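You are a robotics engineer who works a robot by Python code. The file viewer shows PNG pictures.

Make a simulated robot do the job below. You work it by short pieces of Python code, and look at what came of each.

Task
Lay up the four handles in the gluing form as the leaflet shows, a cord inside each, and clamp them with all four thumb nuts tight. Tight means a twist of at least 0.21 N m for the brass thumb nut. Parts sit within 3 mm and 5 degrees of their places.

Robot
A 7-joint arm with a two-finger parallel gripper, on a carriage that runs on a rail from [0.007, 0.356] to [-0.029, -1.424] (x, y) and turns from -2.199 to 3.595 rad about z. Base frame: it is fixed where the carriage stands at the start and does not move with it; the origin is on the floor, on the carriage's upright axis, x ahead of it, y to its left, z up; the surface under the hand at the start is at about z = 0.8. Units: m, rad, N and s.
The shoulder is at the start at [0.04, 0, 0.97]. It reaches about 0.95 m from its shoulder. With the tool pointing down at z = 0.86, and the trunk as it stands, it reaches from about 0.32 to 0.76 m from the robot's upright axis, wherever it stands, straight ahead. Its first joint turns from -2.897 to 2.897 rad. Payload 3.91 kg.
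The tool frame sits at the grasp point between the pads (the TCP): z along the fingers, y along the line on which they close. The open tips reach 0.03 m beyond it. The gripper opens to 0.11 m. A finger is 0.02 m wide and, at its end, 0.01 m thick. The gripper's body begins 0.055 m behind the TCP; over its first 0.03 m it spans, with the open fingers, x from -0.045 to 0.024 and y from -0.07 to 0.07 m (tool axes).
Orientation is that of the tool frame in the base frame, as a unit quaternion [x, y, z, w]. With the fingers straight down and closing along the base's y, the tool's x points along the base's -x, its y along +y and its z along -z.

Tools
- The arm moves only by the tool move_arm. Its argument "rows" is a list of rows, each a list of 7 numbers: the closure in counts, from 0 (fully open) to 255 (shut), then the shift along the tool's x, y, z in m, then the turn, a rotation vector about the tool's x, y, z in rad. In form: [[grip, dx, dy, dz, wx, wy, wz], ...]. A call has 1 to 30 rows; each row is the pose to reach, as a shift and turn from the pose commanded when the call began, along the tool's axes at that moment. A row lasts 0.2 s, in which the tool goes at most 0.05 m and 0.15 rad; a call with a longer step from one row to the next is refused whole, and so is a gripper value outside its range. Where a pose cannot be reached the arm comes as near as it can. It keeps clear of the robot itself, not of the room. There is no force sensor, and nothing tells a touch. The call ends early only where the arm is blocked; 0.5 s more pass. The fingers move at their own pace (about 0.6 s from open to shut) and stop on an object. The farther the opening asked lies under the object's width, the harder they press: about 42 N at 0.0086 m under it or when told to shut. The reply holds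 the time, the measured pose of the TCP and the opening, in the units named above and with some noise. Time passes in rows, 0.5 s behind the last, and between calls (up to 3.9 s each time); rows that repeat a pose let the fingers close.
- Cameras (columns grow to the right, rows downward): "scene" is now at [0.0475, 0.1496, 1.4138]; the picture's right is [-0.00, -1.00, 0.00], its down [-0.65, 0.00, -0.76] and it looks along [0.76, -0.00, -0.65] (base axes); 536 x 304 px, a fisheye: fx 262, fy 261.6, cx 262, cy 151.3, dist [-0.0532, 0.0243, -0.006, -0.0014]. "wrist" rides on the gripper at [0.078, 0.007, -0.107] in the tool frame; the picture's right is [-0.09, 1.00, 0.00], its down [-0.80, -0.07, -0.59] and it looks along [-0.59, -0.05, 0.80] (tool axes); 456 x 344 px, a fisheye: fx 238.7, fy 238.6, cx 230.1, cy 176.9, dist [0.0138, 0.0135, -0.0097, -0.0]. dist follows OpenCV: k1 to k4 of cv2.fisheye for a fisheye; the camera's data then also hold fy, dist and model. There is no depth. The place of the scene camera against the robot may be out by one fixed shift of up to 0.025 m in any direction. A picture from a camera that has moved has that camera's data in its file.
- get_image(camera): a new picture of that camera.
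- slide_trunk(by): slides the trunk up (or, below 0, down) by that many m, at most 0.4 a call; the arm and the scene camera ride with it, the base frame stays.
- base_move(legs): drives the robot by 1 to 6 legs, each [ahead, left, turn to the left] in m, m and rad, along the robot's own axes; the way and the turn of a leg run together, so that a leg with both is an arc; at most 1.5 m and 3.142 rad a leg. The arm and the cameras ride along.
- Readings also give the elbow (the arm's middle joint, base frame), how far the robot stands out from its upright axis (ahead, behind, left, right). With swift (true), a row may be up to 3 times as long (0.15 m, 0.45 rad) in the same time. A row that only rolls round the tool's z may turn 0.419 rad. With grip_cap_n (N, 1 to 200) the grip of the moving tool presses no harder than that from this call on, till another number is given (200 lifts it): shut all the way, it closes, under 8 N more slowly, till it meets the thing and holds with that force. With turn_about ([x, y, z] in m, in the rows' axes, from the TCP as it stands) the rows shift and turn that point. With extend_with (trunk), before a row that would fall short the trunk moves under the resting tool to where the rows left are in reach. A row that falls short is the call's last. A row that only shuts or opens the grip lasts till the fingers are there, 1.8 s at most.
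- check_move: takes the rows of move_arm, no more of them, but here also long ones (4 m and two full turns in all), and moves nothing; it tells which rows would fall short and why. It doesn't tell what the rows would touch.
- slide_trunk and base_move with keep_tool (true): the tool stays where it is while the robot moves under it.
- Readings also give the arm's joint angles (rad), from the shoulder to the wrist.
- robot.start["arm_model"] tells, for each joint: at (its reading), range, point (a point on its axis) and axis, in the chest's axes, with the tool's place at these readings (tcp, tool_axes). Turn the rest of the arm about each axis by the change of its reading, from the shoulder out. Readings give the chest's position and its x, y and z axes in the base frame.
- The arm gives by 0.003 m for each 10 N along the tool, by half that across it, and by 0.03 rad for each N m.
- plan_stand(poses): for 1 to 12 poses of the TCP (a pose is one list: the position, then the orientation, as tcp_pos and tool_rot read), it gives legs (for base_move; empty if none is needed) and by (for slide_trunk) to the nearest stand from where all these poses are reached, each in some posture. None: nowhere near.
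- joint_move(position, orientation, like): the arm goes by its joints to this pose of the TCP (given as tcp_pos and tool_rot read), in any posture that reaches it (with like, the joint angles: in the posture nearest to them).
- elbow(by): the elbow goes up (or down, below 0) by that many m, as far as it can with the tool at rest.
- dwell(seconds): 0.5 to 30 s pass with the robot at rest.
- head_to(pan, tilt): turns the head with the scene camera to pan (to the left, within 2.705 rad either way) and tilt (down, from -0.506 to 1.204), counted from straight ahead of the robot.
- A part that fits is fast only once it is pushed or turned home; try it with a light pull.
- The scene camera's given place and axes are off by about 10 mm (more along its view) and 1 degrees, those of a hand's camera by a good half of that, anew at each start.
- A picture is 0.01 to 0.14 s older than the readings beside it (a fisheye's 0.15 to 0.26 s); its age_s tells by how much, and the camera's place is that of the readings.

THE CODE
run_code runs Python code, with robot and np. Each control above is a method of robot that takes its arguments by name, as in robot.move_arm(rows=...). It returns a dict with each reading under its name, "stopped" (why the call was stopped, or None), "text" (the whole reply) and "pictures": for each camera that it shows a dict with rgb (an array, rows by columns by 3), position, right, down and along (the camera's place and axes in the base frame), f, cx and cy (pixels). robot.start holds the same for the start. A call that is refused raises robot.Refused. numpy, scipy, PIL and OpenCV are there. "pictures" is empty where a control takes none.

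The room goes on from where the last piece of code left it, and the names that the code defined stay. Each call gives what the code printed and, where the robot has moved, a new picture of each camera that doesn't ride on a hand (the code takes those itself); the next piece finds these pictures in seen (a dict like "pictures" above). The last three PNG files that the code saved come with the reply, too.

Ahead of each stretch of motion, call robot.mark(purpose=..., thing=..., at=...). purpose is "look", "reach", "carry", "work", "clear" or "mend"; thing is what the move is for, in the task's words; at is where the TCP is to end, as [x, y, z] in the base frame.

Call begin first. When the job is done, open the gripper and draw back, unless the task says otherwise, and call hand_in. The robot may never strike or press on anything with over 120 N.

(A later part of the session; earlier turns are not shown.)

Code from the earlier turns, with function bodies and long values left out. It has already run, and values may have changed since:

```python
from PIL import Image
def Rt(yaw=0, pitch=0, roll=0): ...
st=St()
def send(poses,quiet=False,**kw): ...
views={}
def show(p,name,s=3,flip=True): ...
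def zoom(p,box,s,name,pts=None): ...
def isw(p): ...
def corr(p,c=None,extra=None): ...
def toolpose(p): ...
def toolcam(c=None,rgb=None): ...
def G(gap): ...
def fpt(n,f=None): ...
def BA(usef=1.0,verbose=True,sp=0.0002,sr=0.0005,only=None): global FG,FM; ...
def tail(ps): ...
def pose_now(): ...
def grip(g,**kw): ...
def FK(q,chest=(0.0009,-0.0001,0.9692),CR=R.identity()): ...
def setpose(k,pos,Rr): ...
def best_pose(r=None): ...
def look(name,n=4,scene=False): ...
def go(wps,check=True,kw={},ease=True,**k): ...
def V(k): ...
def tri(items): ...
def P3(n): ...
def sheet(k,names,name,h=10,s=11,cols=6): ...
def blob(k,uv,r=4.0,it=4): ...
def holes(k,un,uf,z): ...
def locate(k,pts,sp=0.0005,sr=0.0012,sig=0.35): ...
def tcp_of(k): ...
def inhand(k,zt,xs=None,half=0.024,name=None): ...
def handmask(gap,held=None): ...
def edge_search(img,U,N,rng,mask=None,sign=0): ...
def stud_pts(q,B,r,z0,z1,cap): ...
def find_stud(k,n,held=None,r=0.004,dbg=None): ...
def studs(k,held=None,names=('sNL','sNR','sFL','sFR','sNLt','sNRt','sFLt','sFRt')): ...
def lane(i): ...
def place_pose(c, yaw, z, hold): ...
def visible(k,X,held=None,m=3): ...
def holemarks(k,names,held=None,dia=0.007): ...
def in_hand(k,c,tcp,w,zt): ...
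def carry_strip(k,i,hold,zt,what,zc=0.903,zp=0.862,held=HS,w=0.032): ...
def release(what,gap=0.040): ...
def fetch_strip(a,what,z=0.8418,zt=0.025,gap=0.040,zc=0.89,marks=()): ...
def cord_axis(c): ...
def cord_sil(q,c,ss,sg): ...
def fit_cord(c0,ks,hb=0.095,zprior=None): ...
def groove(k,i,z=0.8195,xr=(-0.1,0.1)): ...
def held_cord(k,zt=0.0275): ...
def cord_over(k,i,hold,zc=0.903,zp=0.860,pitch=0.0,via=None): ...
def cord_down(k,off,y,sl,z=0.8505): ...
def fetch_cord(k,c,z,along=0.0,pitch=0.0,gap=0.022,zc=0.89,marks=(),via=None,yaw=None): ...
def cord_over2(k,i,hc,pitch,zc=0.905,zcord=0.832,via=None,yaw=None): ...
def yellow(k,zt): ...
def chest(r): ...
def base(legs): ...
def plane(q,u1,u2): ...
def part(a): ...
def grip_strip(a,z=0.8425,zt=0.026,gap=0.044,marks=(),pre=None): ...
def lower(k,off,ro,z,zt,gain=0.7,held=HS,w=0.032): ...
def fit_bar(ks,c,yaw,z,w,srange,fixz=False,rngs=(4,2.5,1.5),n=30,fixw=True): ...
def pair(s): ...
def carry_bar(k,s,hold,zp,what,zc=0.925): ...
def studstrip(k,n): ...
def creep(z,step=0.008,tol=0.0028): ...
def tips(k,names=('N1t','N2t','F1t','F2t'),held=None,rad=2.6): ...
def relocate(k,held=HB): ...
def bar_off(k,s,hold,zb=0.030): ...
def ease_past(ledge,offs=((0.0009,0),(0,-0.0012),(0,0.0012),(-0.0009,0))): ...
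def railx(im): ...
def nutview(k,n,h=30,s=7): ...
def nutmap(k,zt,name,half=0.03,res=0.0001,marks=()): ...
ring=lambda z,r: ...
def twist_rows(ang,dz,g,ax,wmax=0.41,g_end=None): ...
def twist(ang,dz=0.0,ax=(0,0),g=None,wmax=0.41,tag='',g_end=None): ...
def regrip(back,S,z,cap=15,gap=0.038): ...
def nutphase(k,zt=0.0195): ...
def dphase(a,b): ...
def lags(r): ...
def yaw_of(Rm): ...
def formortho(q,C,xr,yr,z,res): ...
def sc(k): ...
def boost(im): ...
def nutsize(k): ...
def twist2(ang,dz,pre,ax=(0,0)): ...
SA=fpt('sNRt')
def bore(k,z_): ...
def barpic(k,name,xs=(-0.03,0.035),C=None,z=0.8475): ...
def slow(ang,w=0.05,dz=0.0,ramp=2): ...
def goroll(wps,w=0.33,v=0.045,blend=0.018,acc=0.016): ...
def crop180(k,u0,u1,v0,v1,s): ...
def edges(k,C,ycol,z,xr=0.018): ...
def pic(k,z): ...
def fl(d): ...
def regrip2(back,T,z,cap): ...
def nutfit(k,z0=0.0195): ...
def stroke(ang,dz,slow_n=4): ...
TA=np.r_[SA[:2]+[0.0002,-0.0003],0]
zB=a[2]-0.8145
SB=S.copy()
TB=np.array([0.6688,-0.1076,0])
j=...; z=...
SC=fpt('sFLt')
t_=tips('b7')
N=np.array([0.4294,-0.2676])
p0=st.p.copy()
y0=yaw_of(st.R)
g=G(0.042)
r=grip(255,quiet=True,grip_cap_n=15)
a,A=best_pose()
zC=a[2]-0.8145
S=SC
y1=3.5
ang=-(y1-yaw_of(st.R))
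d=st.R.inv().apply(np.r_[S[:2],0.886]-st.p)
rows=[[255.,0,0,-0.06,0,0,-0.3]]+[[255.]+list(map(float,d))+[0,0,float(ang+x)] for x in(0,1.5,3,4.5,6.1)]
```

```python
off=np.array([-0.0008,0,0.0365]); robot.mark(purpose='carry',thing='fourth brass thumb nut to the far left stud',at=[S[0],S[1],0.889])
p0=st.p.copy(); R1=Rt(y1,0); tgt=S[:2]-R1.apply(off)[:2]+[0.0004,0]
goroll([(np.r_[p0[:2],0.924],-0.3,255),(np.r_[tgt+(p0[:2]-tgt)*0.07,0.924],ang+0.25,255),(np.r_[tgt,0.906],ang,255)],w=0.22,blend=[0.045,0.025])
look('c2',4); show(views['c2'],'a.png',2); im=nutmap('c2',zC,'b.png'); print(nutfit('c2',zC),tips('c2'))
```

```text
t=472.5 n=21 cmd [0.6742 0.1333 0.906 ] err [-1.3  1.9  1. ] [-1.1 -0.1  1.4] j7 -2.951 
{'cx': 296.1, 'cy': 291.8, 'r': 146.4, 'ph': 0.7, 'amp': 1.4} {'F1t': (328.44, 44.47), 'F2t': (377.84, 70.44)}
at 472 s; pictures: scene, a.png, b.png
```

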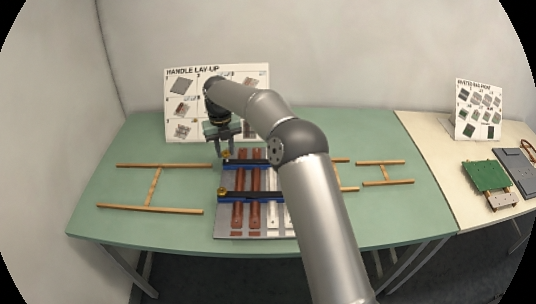

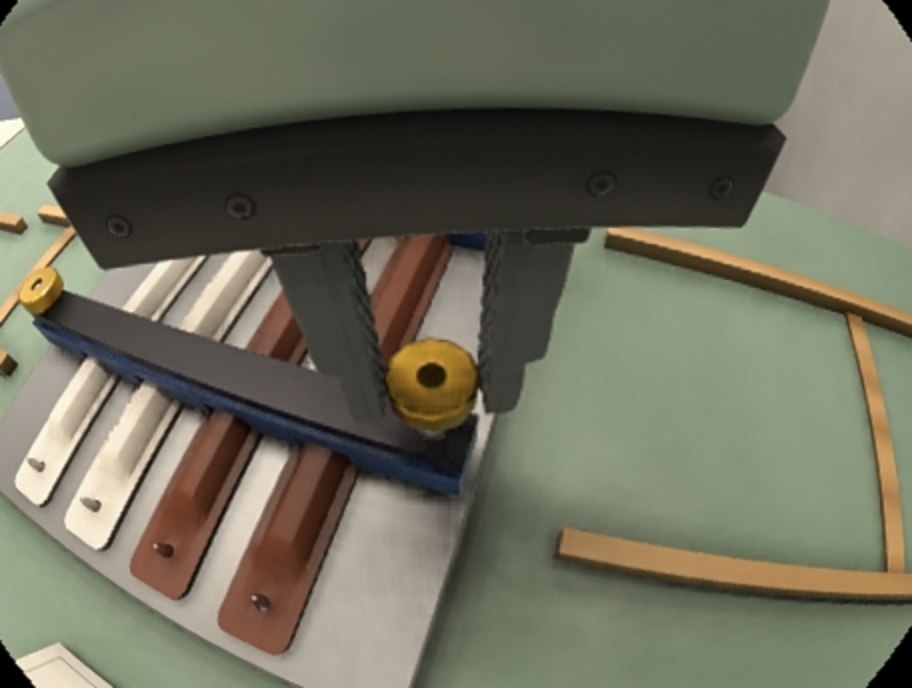

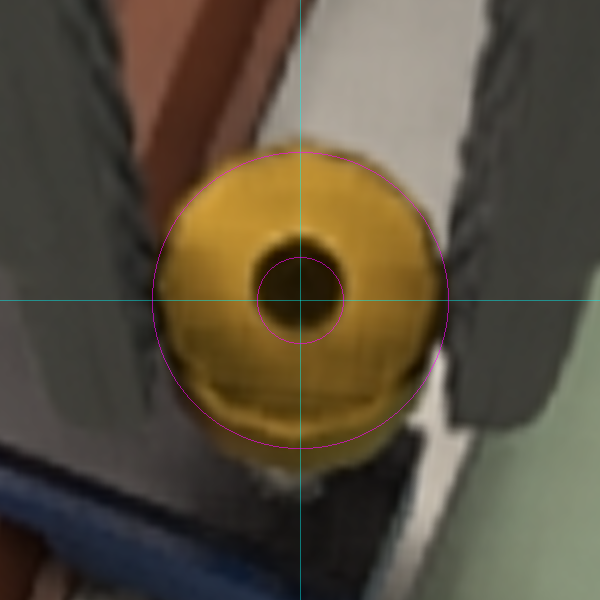

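```python
tp,tr=locate('c2',tips('c2'),sp=0.0006,sr=0.004)
off=np.array([-0.0010,0,0.0365]); a,A=best_pose(); n1=tp+tr.apply(off); n2=a+A.apply(off); print(np.round(n1,4),np.round(n2,4),np.round(S,4))
e=S-0.5*(n1+n2); t=st.p+[0.6*e[0],0.5*e[1],0]; t[2]=0.8975
go([(t,st.R,255)])
a,A=best_pose(); n=a+A.apply(off)+0.5*(n1-n2); print('nut axis',np.round(n,4)); e=(S-n)[:2]
t=st.p+[0.8*e[0],0.8*e[1],0]; t[2]=0.8915
send([(np.r_[t[:2],0.5*(t[2]+st.p[2])+0.001],st.R,255),(t,st.R,255)],quiet=True); a,A=best_pose(); print(np.round(a,4),np.round((a-st.p)*1000,1))
if a[2]-st.p[2]<0.002: print(creep(0.8872,step=0.0065,tol=0.0035))
look('c3',4); print(nutfit('c3',zC)); Image.fromarray(np.hstack([boost(bore('c3',zC)),boost(bore('b3',zB)),boost(bore('e8',0.0195))])).save('a.png')
```

```text
c2 shift [ 0.1 -0.3  0.  -2.  -1.2 -0.7] res [ 0.2 -0.1 -0.2  0.1]
[0.6723 0.1343 0.8705] [0.672  0.1348 0.8705] [0.6731 0.133  0.8595]
t=473.5 n=4 cmd [0.6748 0.1325 0.8975] err mm [-1.4  1.8  0.3] mrad [-1.5 -0.4 -0.5] gap 0.0296
nut axis [0.6726 0.1337 0.8613]
[0.6746 0.1334 0.8925] [-0.6  1.4  1. ]
cmd z 0.8872 tcp [0.674  0.1329 0.8889] err [-1.2  0.8  1.7] [-0.8  2.5  0.6]
True
{'cx': 297.3, 'cy': 291.7, 'r': 145.8, 'ph': 0.2, 'amp': 1.38}
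at 475 s; pictures: scene, a.png
```

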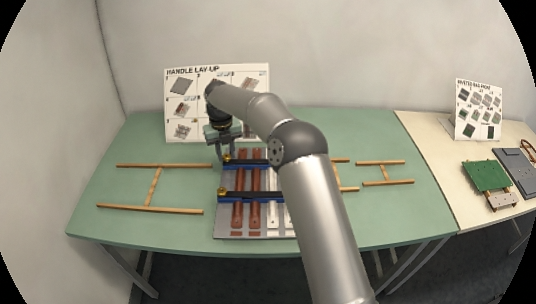

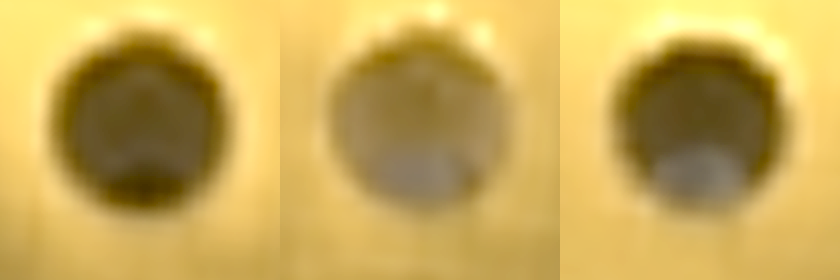

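```python
robot.mark(purpose='work',thing='fourth brass thumb nut (far left stud)',at=[S[0],S[1],0.881])
a,lag=twist2(6.1,0.0011,0.0004,ax=(-0.001,0))
look('c4',3); print(nutfit('c4',zC)); print(np.round(a,4),st.last['joint angles'])
Image.fromarray(np.hstack([boost(bore('c3',zC)),boost(bore('c4',zC)),boost(bore('b4',zB))])).save('a.png')
```

```text
t=478.6 z 0.8876 err [-1.1  1.2  1.9] lag -6.0 gap 0.0293 j7 2.721 
{'cx': 295.1, 'cy': 283.7, 'r': 146.0, 'ph': 2.5, 'amp': 1.13}
[0.674  0.1334 0.8876] [-0.667, 1.037, -0.705, 0.918, 0.609, 1.358, 2.721]
at 479 s; pictures: scene, a.png
```

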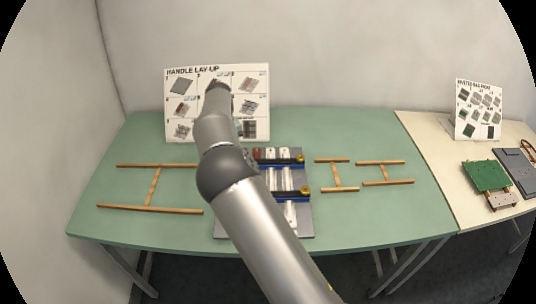

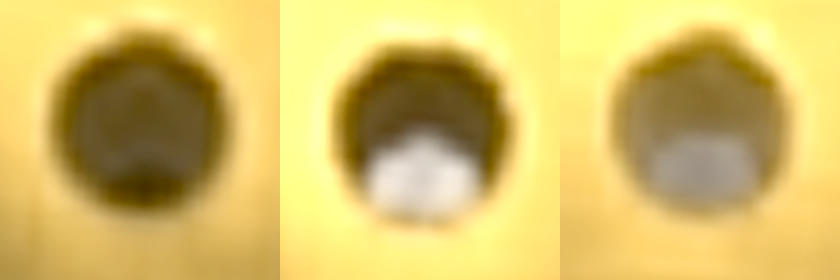

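```python
TC=np.array([0.6739,0.1324,0]); z=0.8848
for j in range(3):
    regrip2(6.1,TC,z,cap=200)
    look('c5_%d'%j,3); f0=nutfit('c5_%d'%j); print(f0,lags(st.last))
    a,lag=twist(6.1,0.0012) if j<2 else stroke(6.1,0.0012)
    z-=0.00125
    look('c6_%d'%j,3); f1=nutfit('c6_%d'%j); print(f1,'slip',dphase(f1['ph'],f0['ph']))
    if abs(dphase(f1['ph'],f0['ph']))>5: break
Image.fromarray(np.hstack([bore(k,0.0195) for k in('c6_0','c6_%d'%j,'b6_2','e13','a12_1')])).save('a.png')
```

```text
back: err [-0.7 -0.   1. ] j7 -2.946
  gap 0.0288
{'cx': 297.7, 'cy': 299.1, 'r': 145.0, 'ph': -9.9, 'amp': 1.6} [np.float64(7.0), np.float64(5.2), np.float64(7.7)]
 t=486.6 turn 6.10 z 0.8843 err [-1.   1.1  0.7] lag mrad 1.4 gap 0.0286 j7 2.717 elbow [0.3221, 0.0682, 1.1407] 
{'cx': 296.2, 'cy': 295.3, 'r': 145.1, 'ph': -9.3, 'amp': 1.91} slip 0.5999999999999996
  back: err [-1.5  1.1  0.5] j7 -2.946
  gap 0.0287
{'cx': 297.4, 'cy': 303.8, 'r': 146.0, 'ph': 12.8, 'amp': 1.77} [np.float64(3.2), np.float64(4.6), np.float64(1.5)]
 t=494.9 turn 6.10 z 0.8824 err [-1.   0.2  0.1] lag mrad -3.4 gap 0.0287 j7 2.717 elbow [0.3196, 0.0704, 1.1392] 
{'cx': 296.2, 'cy': 299.8, 'r': 145.7, 'ph': 13.7, 'amp': 1.67} slip 0.8999999999999986
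  back: err [-2.4  0.1  0.6] j7 -2.955
  gap 0.0285
{'cx': 297.0, 'cy': 306.4, 'r': 145.7, 'ph': 0.7, 'amp': 0.86} [np.float64(0.7), np.float64(-0.8), np.float64(-0.5)]
t=503.6 z 0.8816 err [-1.5  0.4  0.5] lag -4.8 gap 0.0285 j7 2.714 
{'cx': 296.3, 'cy': 303.8, 'r': 145.9, 'ph': -5.0, 'amp': 0.63} slip -5.699999999999999
at 504 s; pictures: scene, a.png
```

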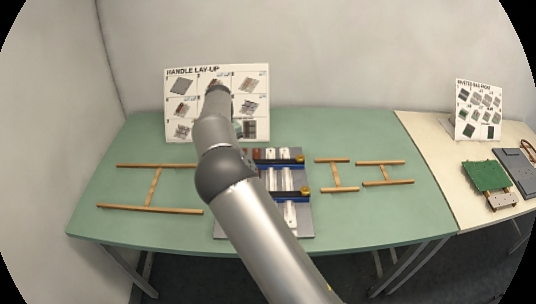

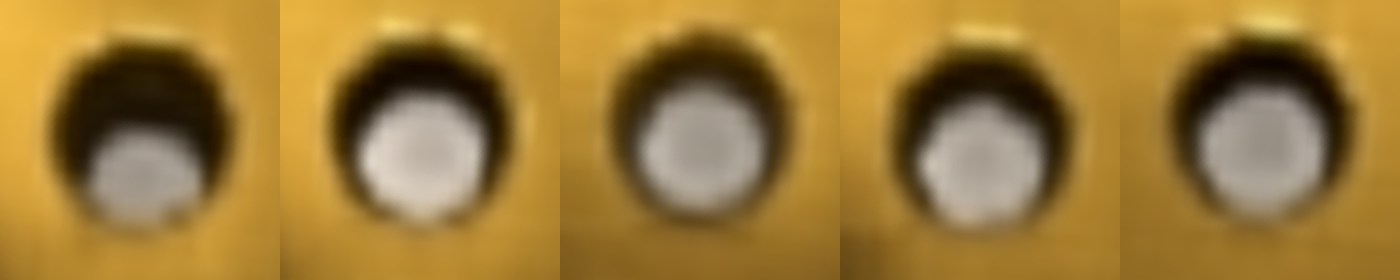

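```python
robot.mark(purpose='work',thing='fourth brass thumb nut (far left stud), tighten',at=[S[0],S[1],0.8805])
regrip2(4.4,TC,0.8806,cap=200)
look('c7',3); f1=nutfit('c7'); print(f1,lags(st.last))
f0=f1; a,lag=slow(1.92,0.24,0.0003)
look('c8',3); f1=nutfit('c8'); print(f1,'slip mod 30',round(dphase(f1['ph'],f0['ph']-12)-12,1))
for i in range(5):
    f0=f1
    a,lag=slow(0.42,0.14,0)
    look('c9_%d'%i,3); f1=nutfit('c9_%d'%i); sl=dphase(f1['ph'],f0['ph']-12)-12; print(f1,'slip',round(sl,1),'of -24')
    if sl<-15: break
Image.fromarray(np.hstack([nutmap('c8',0.0195,None),nutmap('c9_%d'%i,0.0195,None)])).save('a.png')
```

```text
back: err [-0.2  1.  -0.3] j7 -1.379
  gap 0.0288
{'cx': 298.6, 'cy': 302.3, 'r': 147.1, 'ph': 12.0, 'amp': 2.08} [np.float64(3.3), np.float64(2.6), np.float64(1.8)]
t=509.7 z 0.8802 err [ 0.4  0.8 -0.1] lag 14.0 gap 0.0288 j7 0.393 
{'cx': 299.3, 'cy': 304.7, 'r': 145.9, 'ph': -3.6, 'amp': 1.12} slip mod 30 -15.6
t=510.6 z 0.8806 err [ 0.3 -0.1  0.3] lag 13.1 gap 0.0289 j7 0.784 
{'cx': 301.6, 'cy': 302.9, 'r': 147.7, 'ph': 11.6, 'amp': 1.96} slip -14.8 of -24
t=511.5 z 0.8804 err [-1.   0.3  0.1] lag 16.4 gap 0.0284 j7 1.161 
{'cx': 299.8, 'cy': 294.5, 'r': 145.2, 'ph': 7.6, 'amp': 0.47} slip -4.0 of -24
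t=512.5 z 0.8808 err [-1.3  0.7  0.5] lag 20.9 gap 0.0287 j7 1.55 
{'cx': 299.6, 'cy': 286.7, 'r': 145.8, 'ph': -5.5, 'amp': 1.51} slip -13.1 of -24
t=513.4 z 0.8805 err [-1.5 -0.5  0.2] lag 13.6 gap 0.0286 j7 1.948 
{'cx': 308.1, 'cy': 297.2, 'r': 154.4, 'ph': -0.1, 'amp': 1.43} slip -24.6 of -24
at 513 s; pictures: scene, a.png
```

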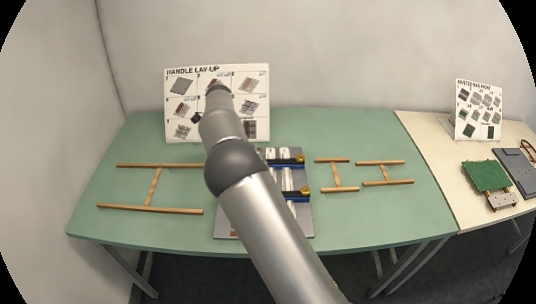

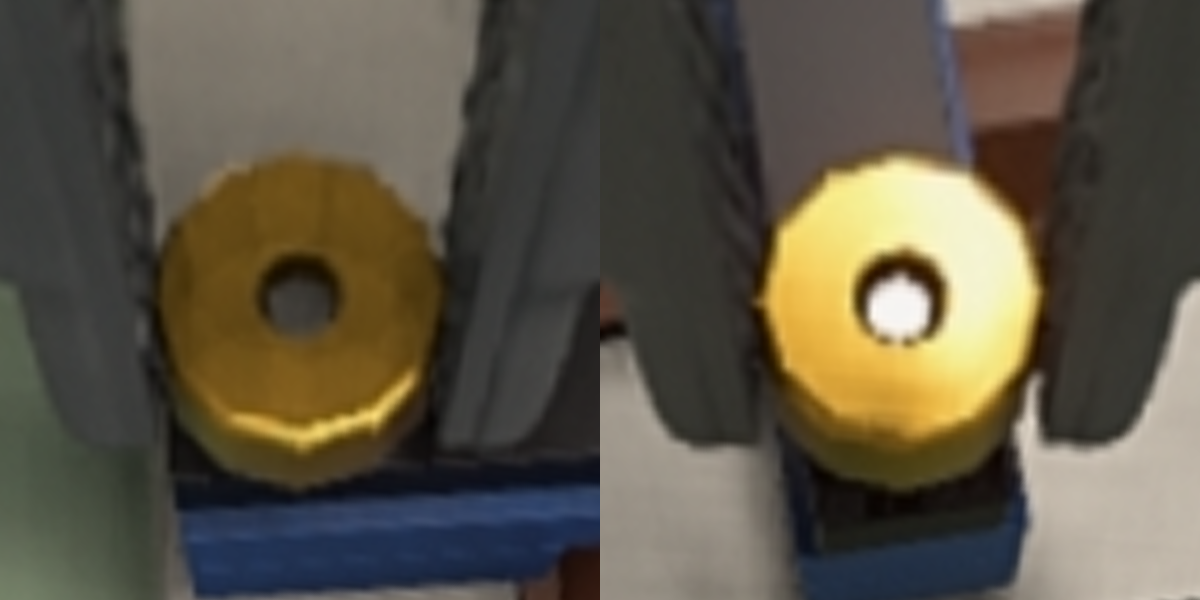

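```python
release('fourth brass thumb nut',0.042)
robot.mark(purpose='reach',thing='third brass thumb nut (far right stud)',at=[SB[0],SB[1],0.881])
p0=st.p.copy(); y0=yaw_of(st.R); print(y0); g=G(0.042); ang=-(0.6-y0)
goroll([(np.r_[p0[:2],0.910],-0.25,g),(np.r_[TB[:2],0.911],ang+0.3,g),(np.r_[TB[:2],0.8808],ang,g)],w=0.22)
look('b8',4); f=nutfit('b8'); print(f)
assert abs(f['cx']-298)<25 and abs(f['cy']-300)<30
robot.mark(purpose='work',thing='third brass thumb nut (far right stud), tighten',at=[SB[0],SB[1],0.881])
r=grip(255,quiet=True,grip_cap_n=200); a,_=best_pose(); print(r['finger_gap'],np.round((a-st.p)*1000,1),lags(r))
look('b9',3); f1=nutfit('b9'); print(f1)
for i in range(6):
    f0=f1; an=0.96 if i==0 else 0.42
    a,lag=slow(an,0.2 if i==0 else 0.14,0.0001 if i==0 else 0)
    look('b10_%d'%i,3); f1=nutfit('b10_%d'%i); sl=dphase(f1['ph'],f0['ph']-12)-12; print(f1,'slip',round(sl,1),'of -24')
    if i>0 and sl<-18: break
Image.fromarray(np.hstack([nutmap('b9',0.0195,None),nutmap('b10_%d'%i,0.0195,None)])).save('a.png')
```

```text
-1.799999999999999
t=517.9 n=18 cmd [ 0.6688 -0.1076  0.8808] err [0.2 0.9 0.2] [-0.7 -2.2  0.2] j7 -0.632 
{'cx': 290.9, 'cy': 315.4, 'r': 146.1, 'ph': -4.7, 'amp': 1.13}
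0.0286 [-0.2  1.1  0.5] [np.float64(-0.6), np.float64(0.4), np.float64(1.1)]
{'cx': 298.3, 'cy': 312.7, 'r': 143.6, 'ph': -7.6, 'amp': 1.0}
t=520.1 z 0.8808 err [0.3 0.4 0.1] lag 11.7 gap 0.0286 j7 0.222 
{'cx': 299.8, 'cy': 320.1, 'r': 145.7, 'ph': -11.5, 'amp': 1.66} slip -3.9 of -24
t=521.0 z 0.8809 err [0.  0.1 0.2] lag 16.5 gap 0.0287 j7 0.585 
{'cx': 298.7, 'cy': 310.0, 'r': 145.2, 'ph': -6.4, 'amp': 1.96} slip -24.9 of -24
at 521 s; pictures: scene, a.png
```

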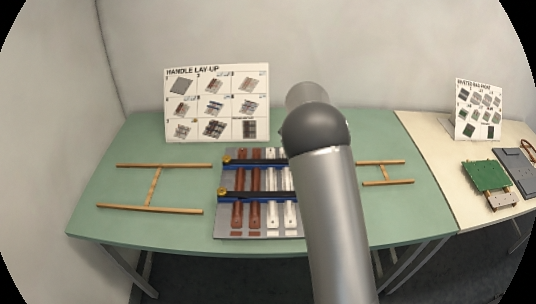

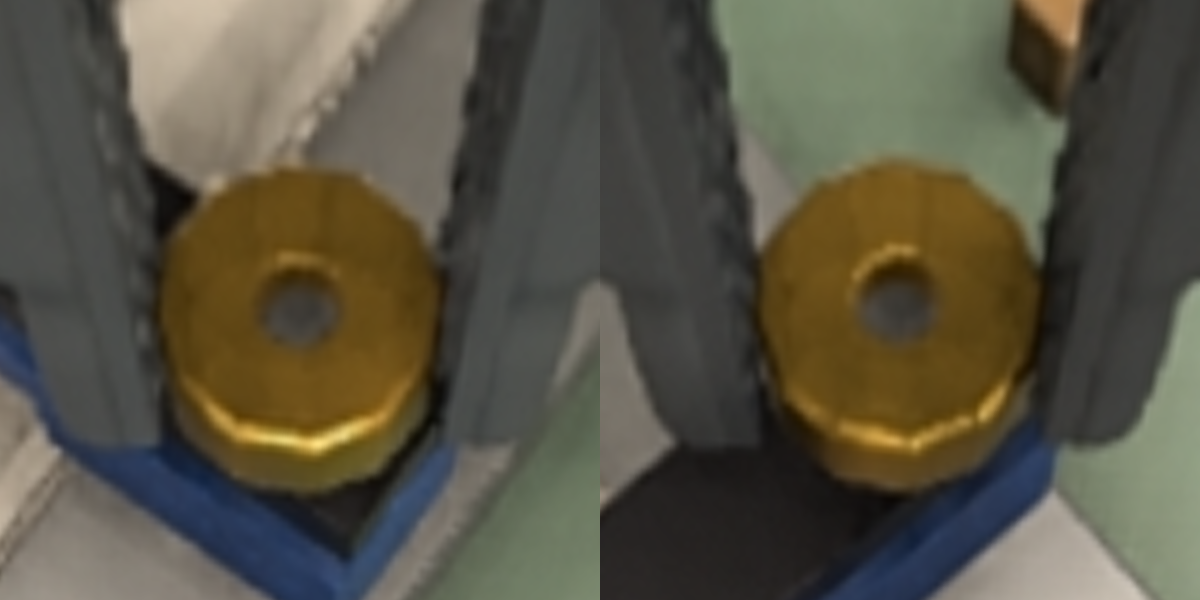

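```python
release('third brass thumb nut',0.042)
robot.mark(purpose='reach',thing='first brass thumb nut (near right stud)',at=[SA[0],SA[1],0.881])
p0=st.p.copy(); y0=yaw_of(st.R); print(y0); g=G(0.042); ang=-(0.5-y0)
goroll([(np.r_[p0[:2],0.910],-0.15,g),(np.r_[TA[:2],0.910],ang+0.15,g),(np.r_[TA[:2],0.8808],ang,g)],w=0.22)
look('m14',4); f=nutfit('m14'); print(f)
assert abs(f['cx']-298)<25 and abs(f['cy']-300)<30
robot.mark(purpose='work',thing='first brass thumb nut (near right stud), check that it is still tight',at=[SA[0],SA[1],0.881])
r=grip(255,quiet=True,grip_cap_n=200); a,_=best_pose(); print(r['finger_gap'],np.round((a-st.p)*1000,1),lags(r))
look('m15',3); f1=nutfit('m15'); print(f1)
for i in range(5):
    f0=f1
    a,lag=slow(0.42,0.14,0)
    look('m16_%d'%i,3); f1=nutfit('m16_%d'%i); sl=dphase(f1['ph'],f0['ph']-12)-12; print(f1,'slip',round(sl,1),'of -24')
    if sl<-17: break
Image.fromarray(np.hstack([nutmap('m15',0.0195,None),nutmap('m16_%d'%i,0.0195,None)])).save('a.png')
```

```text
-0.78
t=524.3 n=12 cmd [ 0.5287 -0.1047  0.8808] err [0.3 1.1 0.8] [ 0.5 -1.9  0.3] j7 -0.543 
{'cx': 292.1, 'cy': 305.1, 'r': 145.4, 'ph': -7.9, 'amp': 1.42}
0.0289 [0.5 0.4 0.8] [np.float64(-0.5), np.float64(-1.0), np.float64(1.1)]
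{'cx': 299.0, 'cy': 304.2, 'r': 145.4, 'ph': -8.5, 'amp': 1.45}
t=525.9 z 0.8813 err [-0.8  0.4  0.5] lag 12.1 gap 0.0287 j7 -0.175 
{'cx': 299.2, 'cy': 295.4, 'r': 144.9, 'ph': 4.3, 'amp': 1.46} slip -17.2 of -24
at 526 s; pictures: scene, a.png
```

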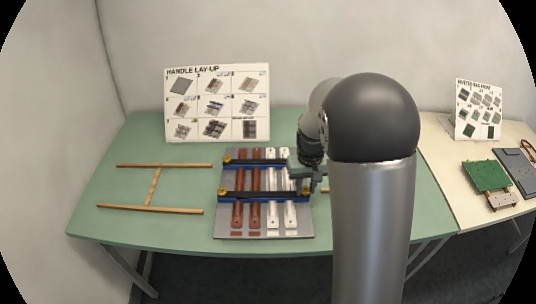

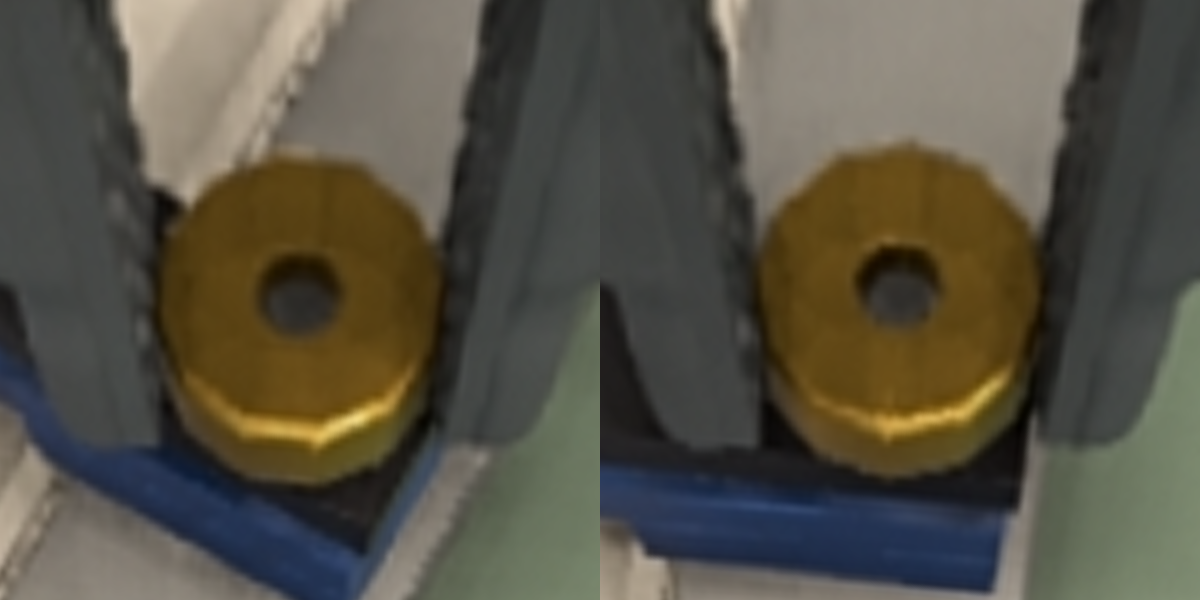

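```python
robot.mark(purpose='clear',thing='first brass thumb nut, draw back from the form',at=[0.47,-0.16,1.02])
grip(G(0.045),quiet=True)
p0=st.p.copy(); y0=yaw_of(st.R)
go([(np.r_[p0[:2],0.935],Rt(y0,0),G(0.06)),(np.array([0.47,-0.16,1.02]),Rt(0.7,0),0)],blend=0.03)
look('fin',10,scene=True)
show(views['fin'],'a.png',2)
Image.fromarray(views['fin_s']['rgb'][130:250,80:430]).resize((1400,480),Image.BICUBIC).save('b.png')
Image.fromarray(views['fin_s']['rgb'][140:245,205:325]).resize((1080,945),Image.BICUBIC).save('c.png')
```

```text
t=528.8 n=11 cmd [ 0.47 -0.16  1.02] err mm [-0.1 -0.   1.4] mrad [ 3.  -3.5  2.9] gap 0.1072
at 529 s; pictures: scene, a.png, b.png, c.png
```

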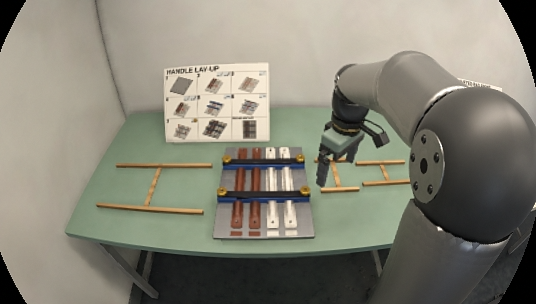

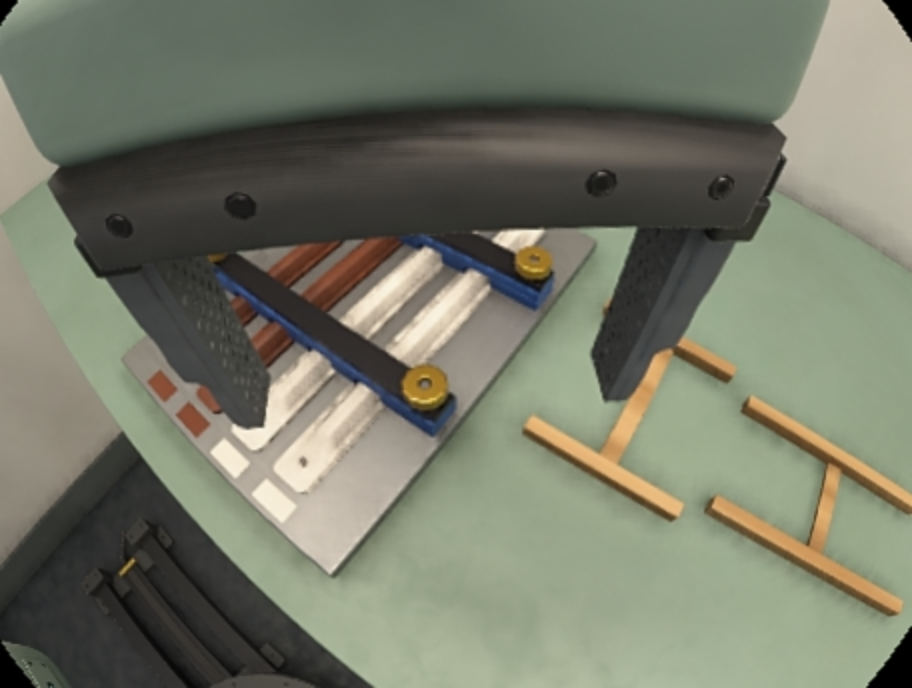

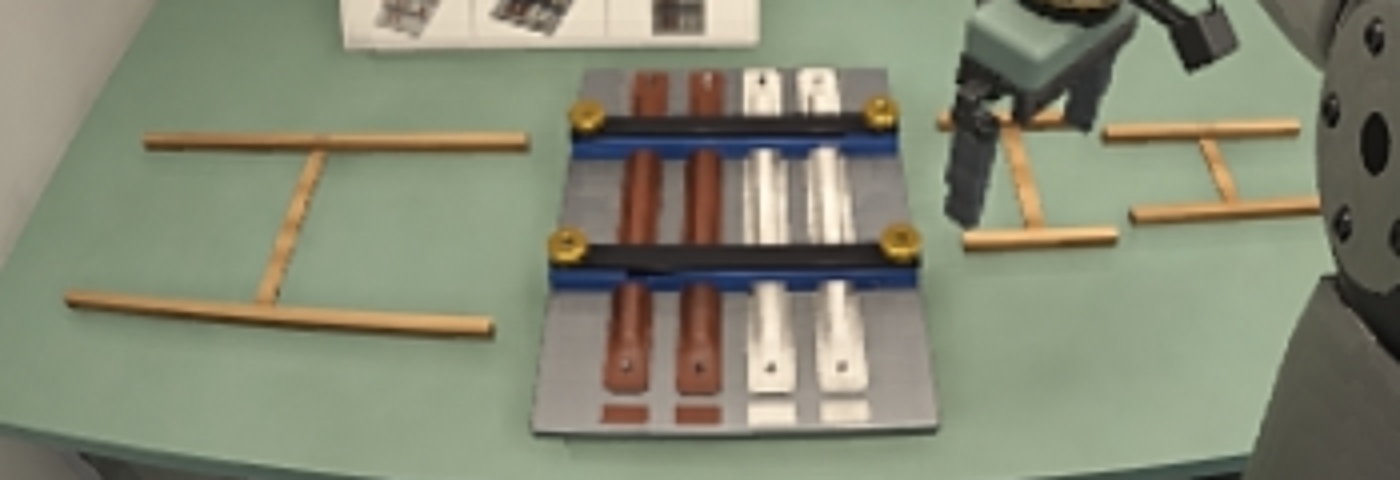

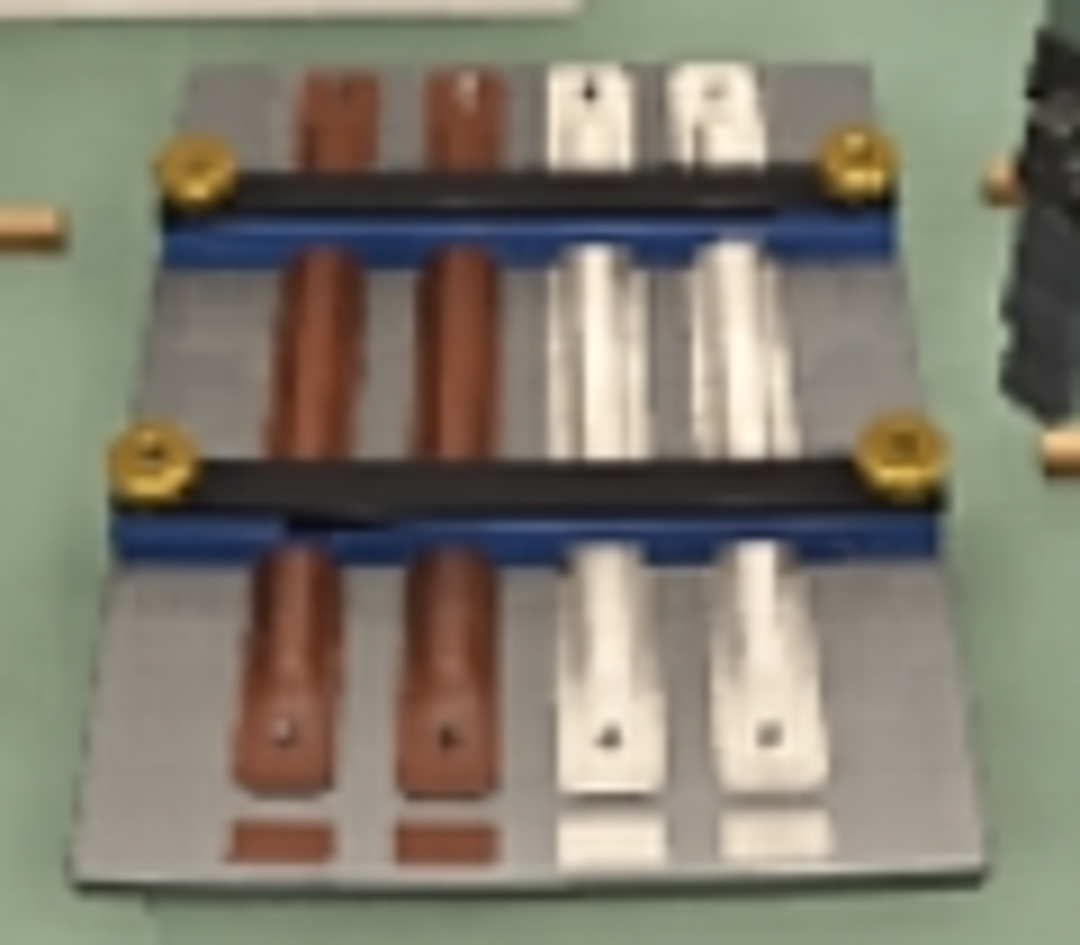

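Request:
hand_in()

```text
Handed in.
```

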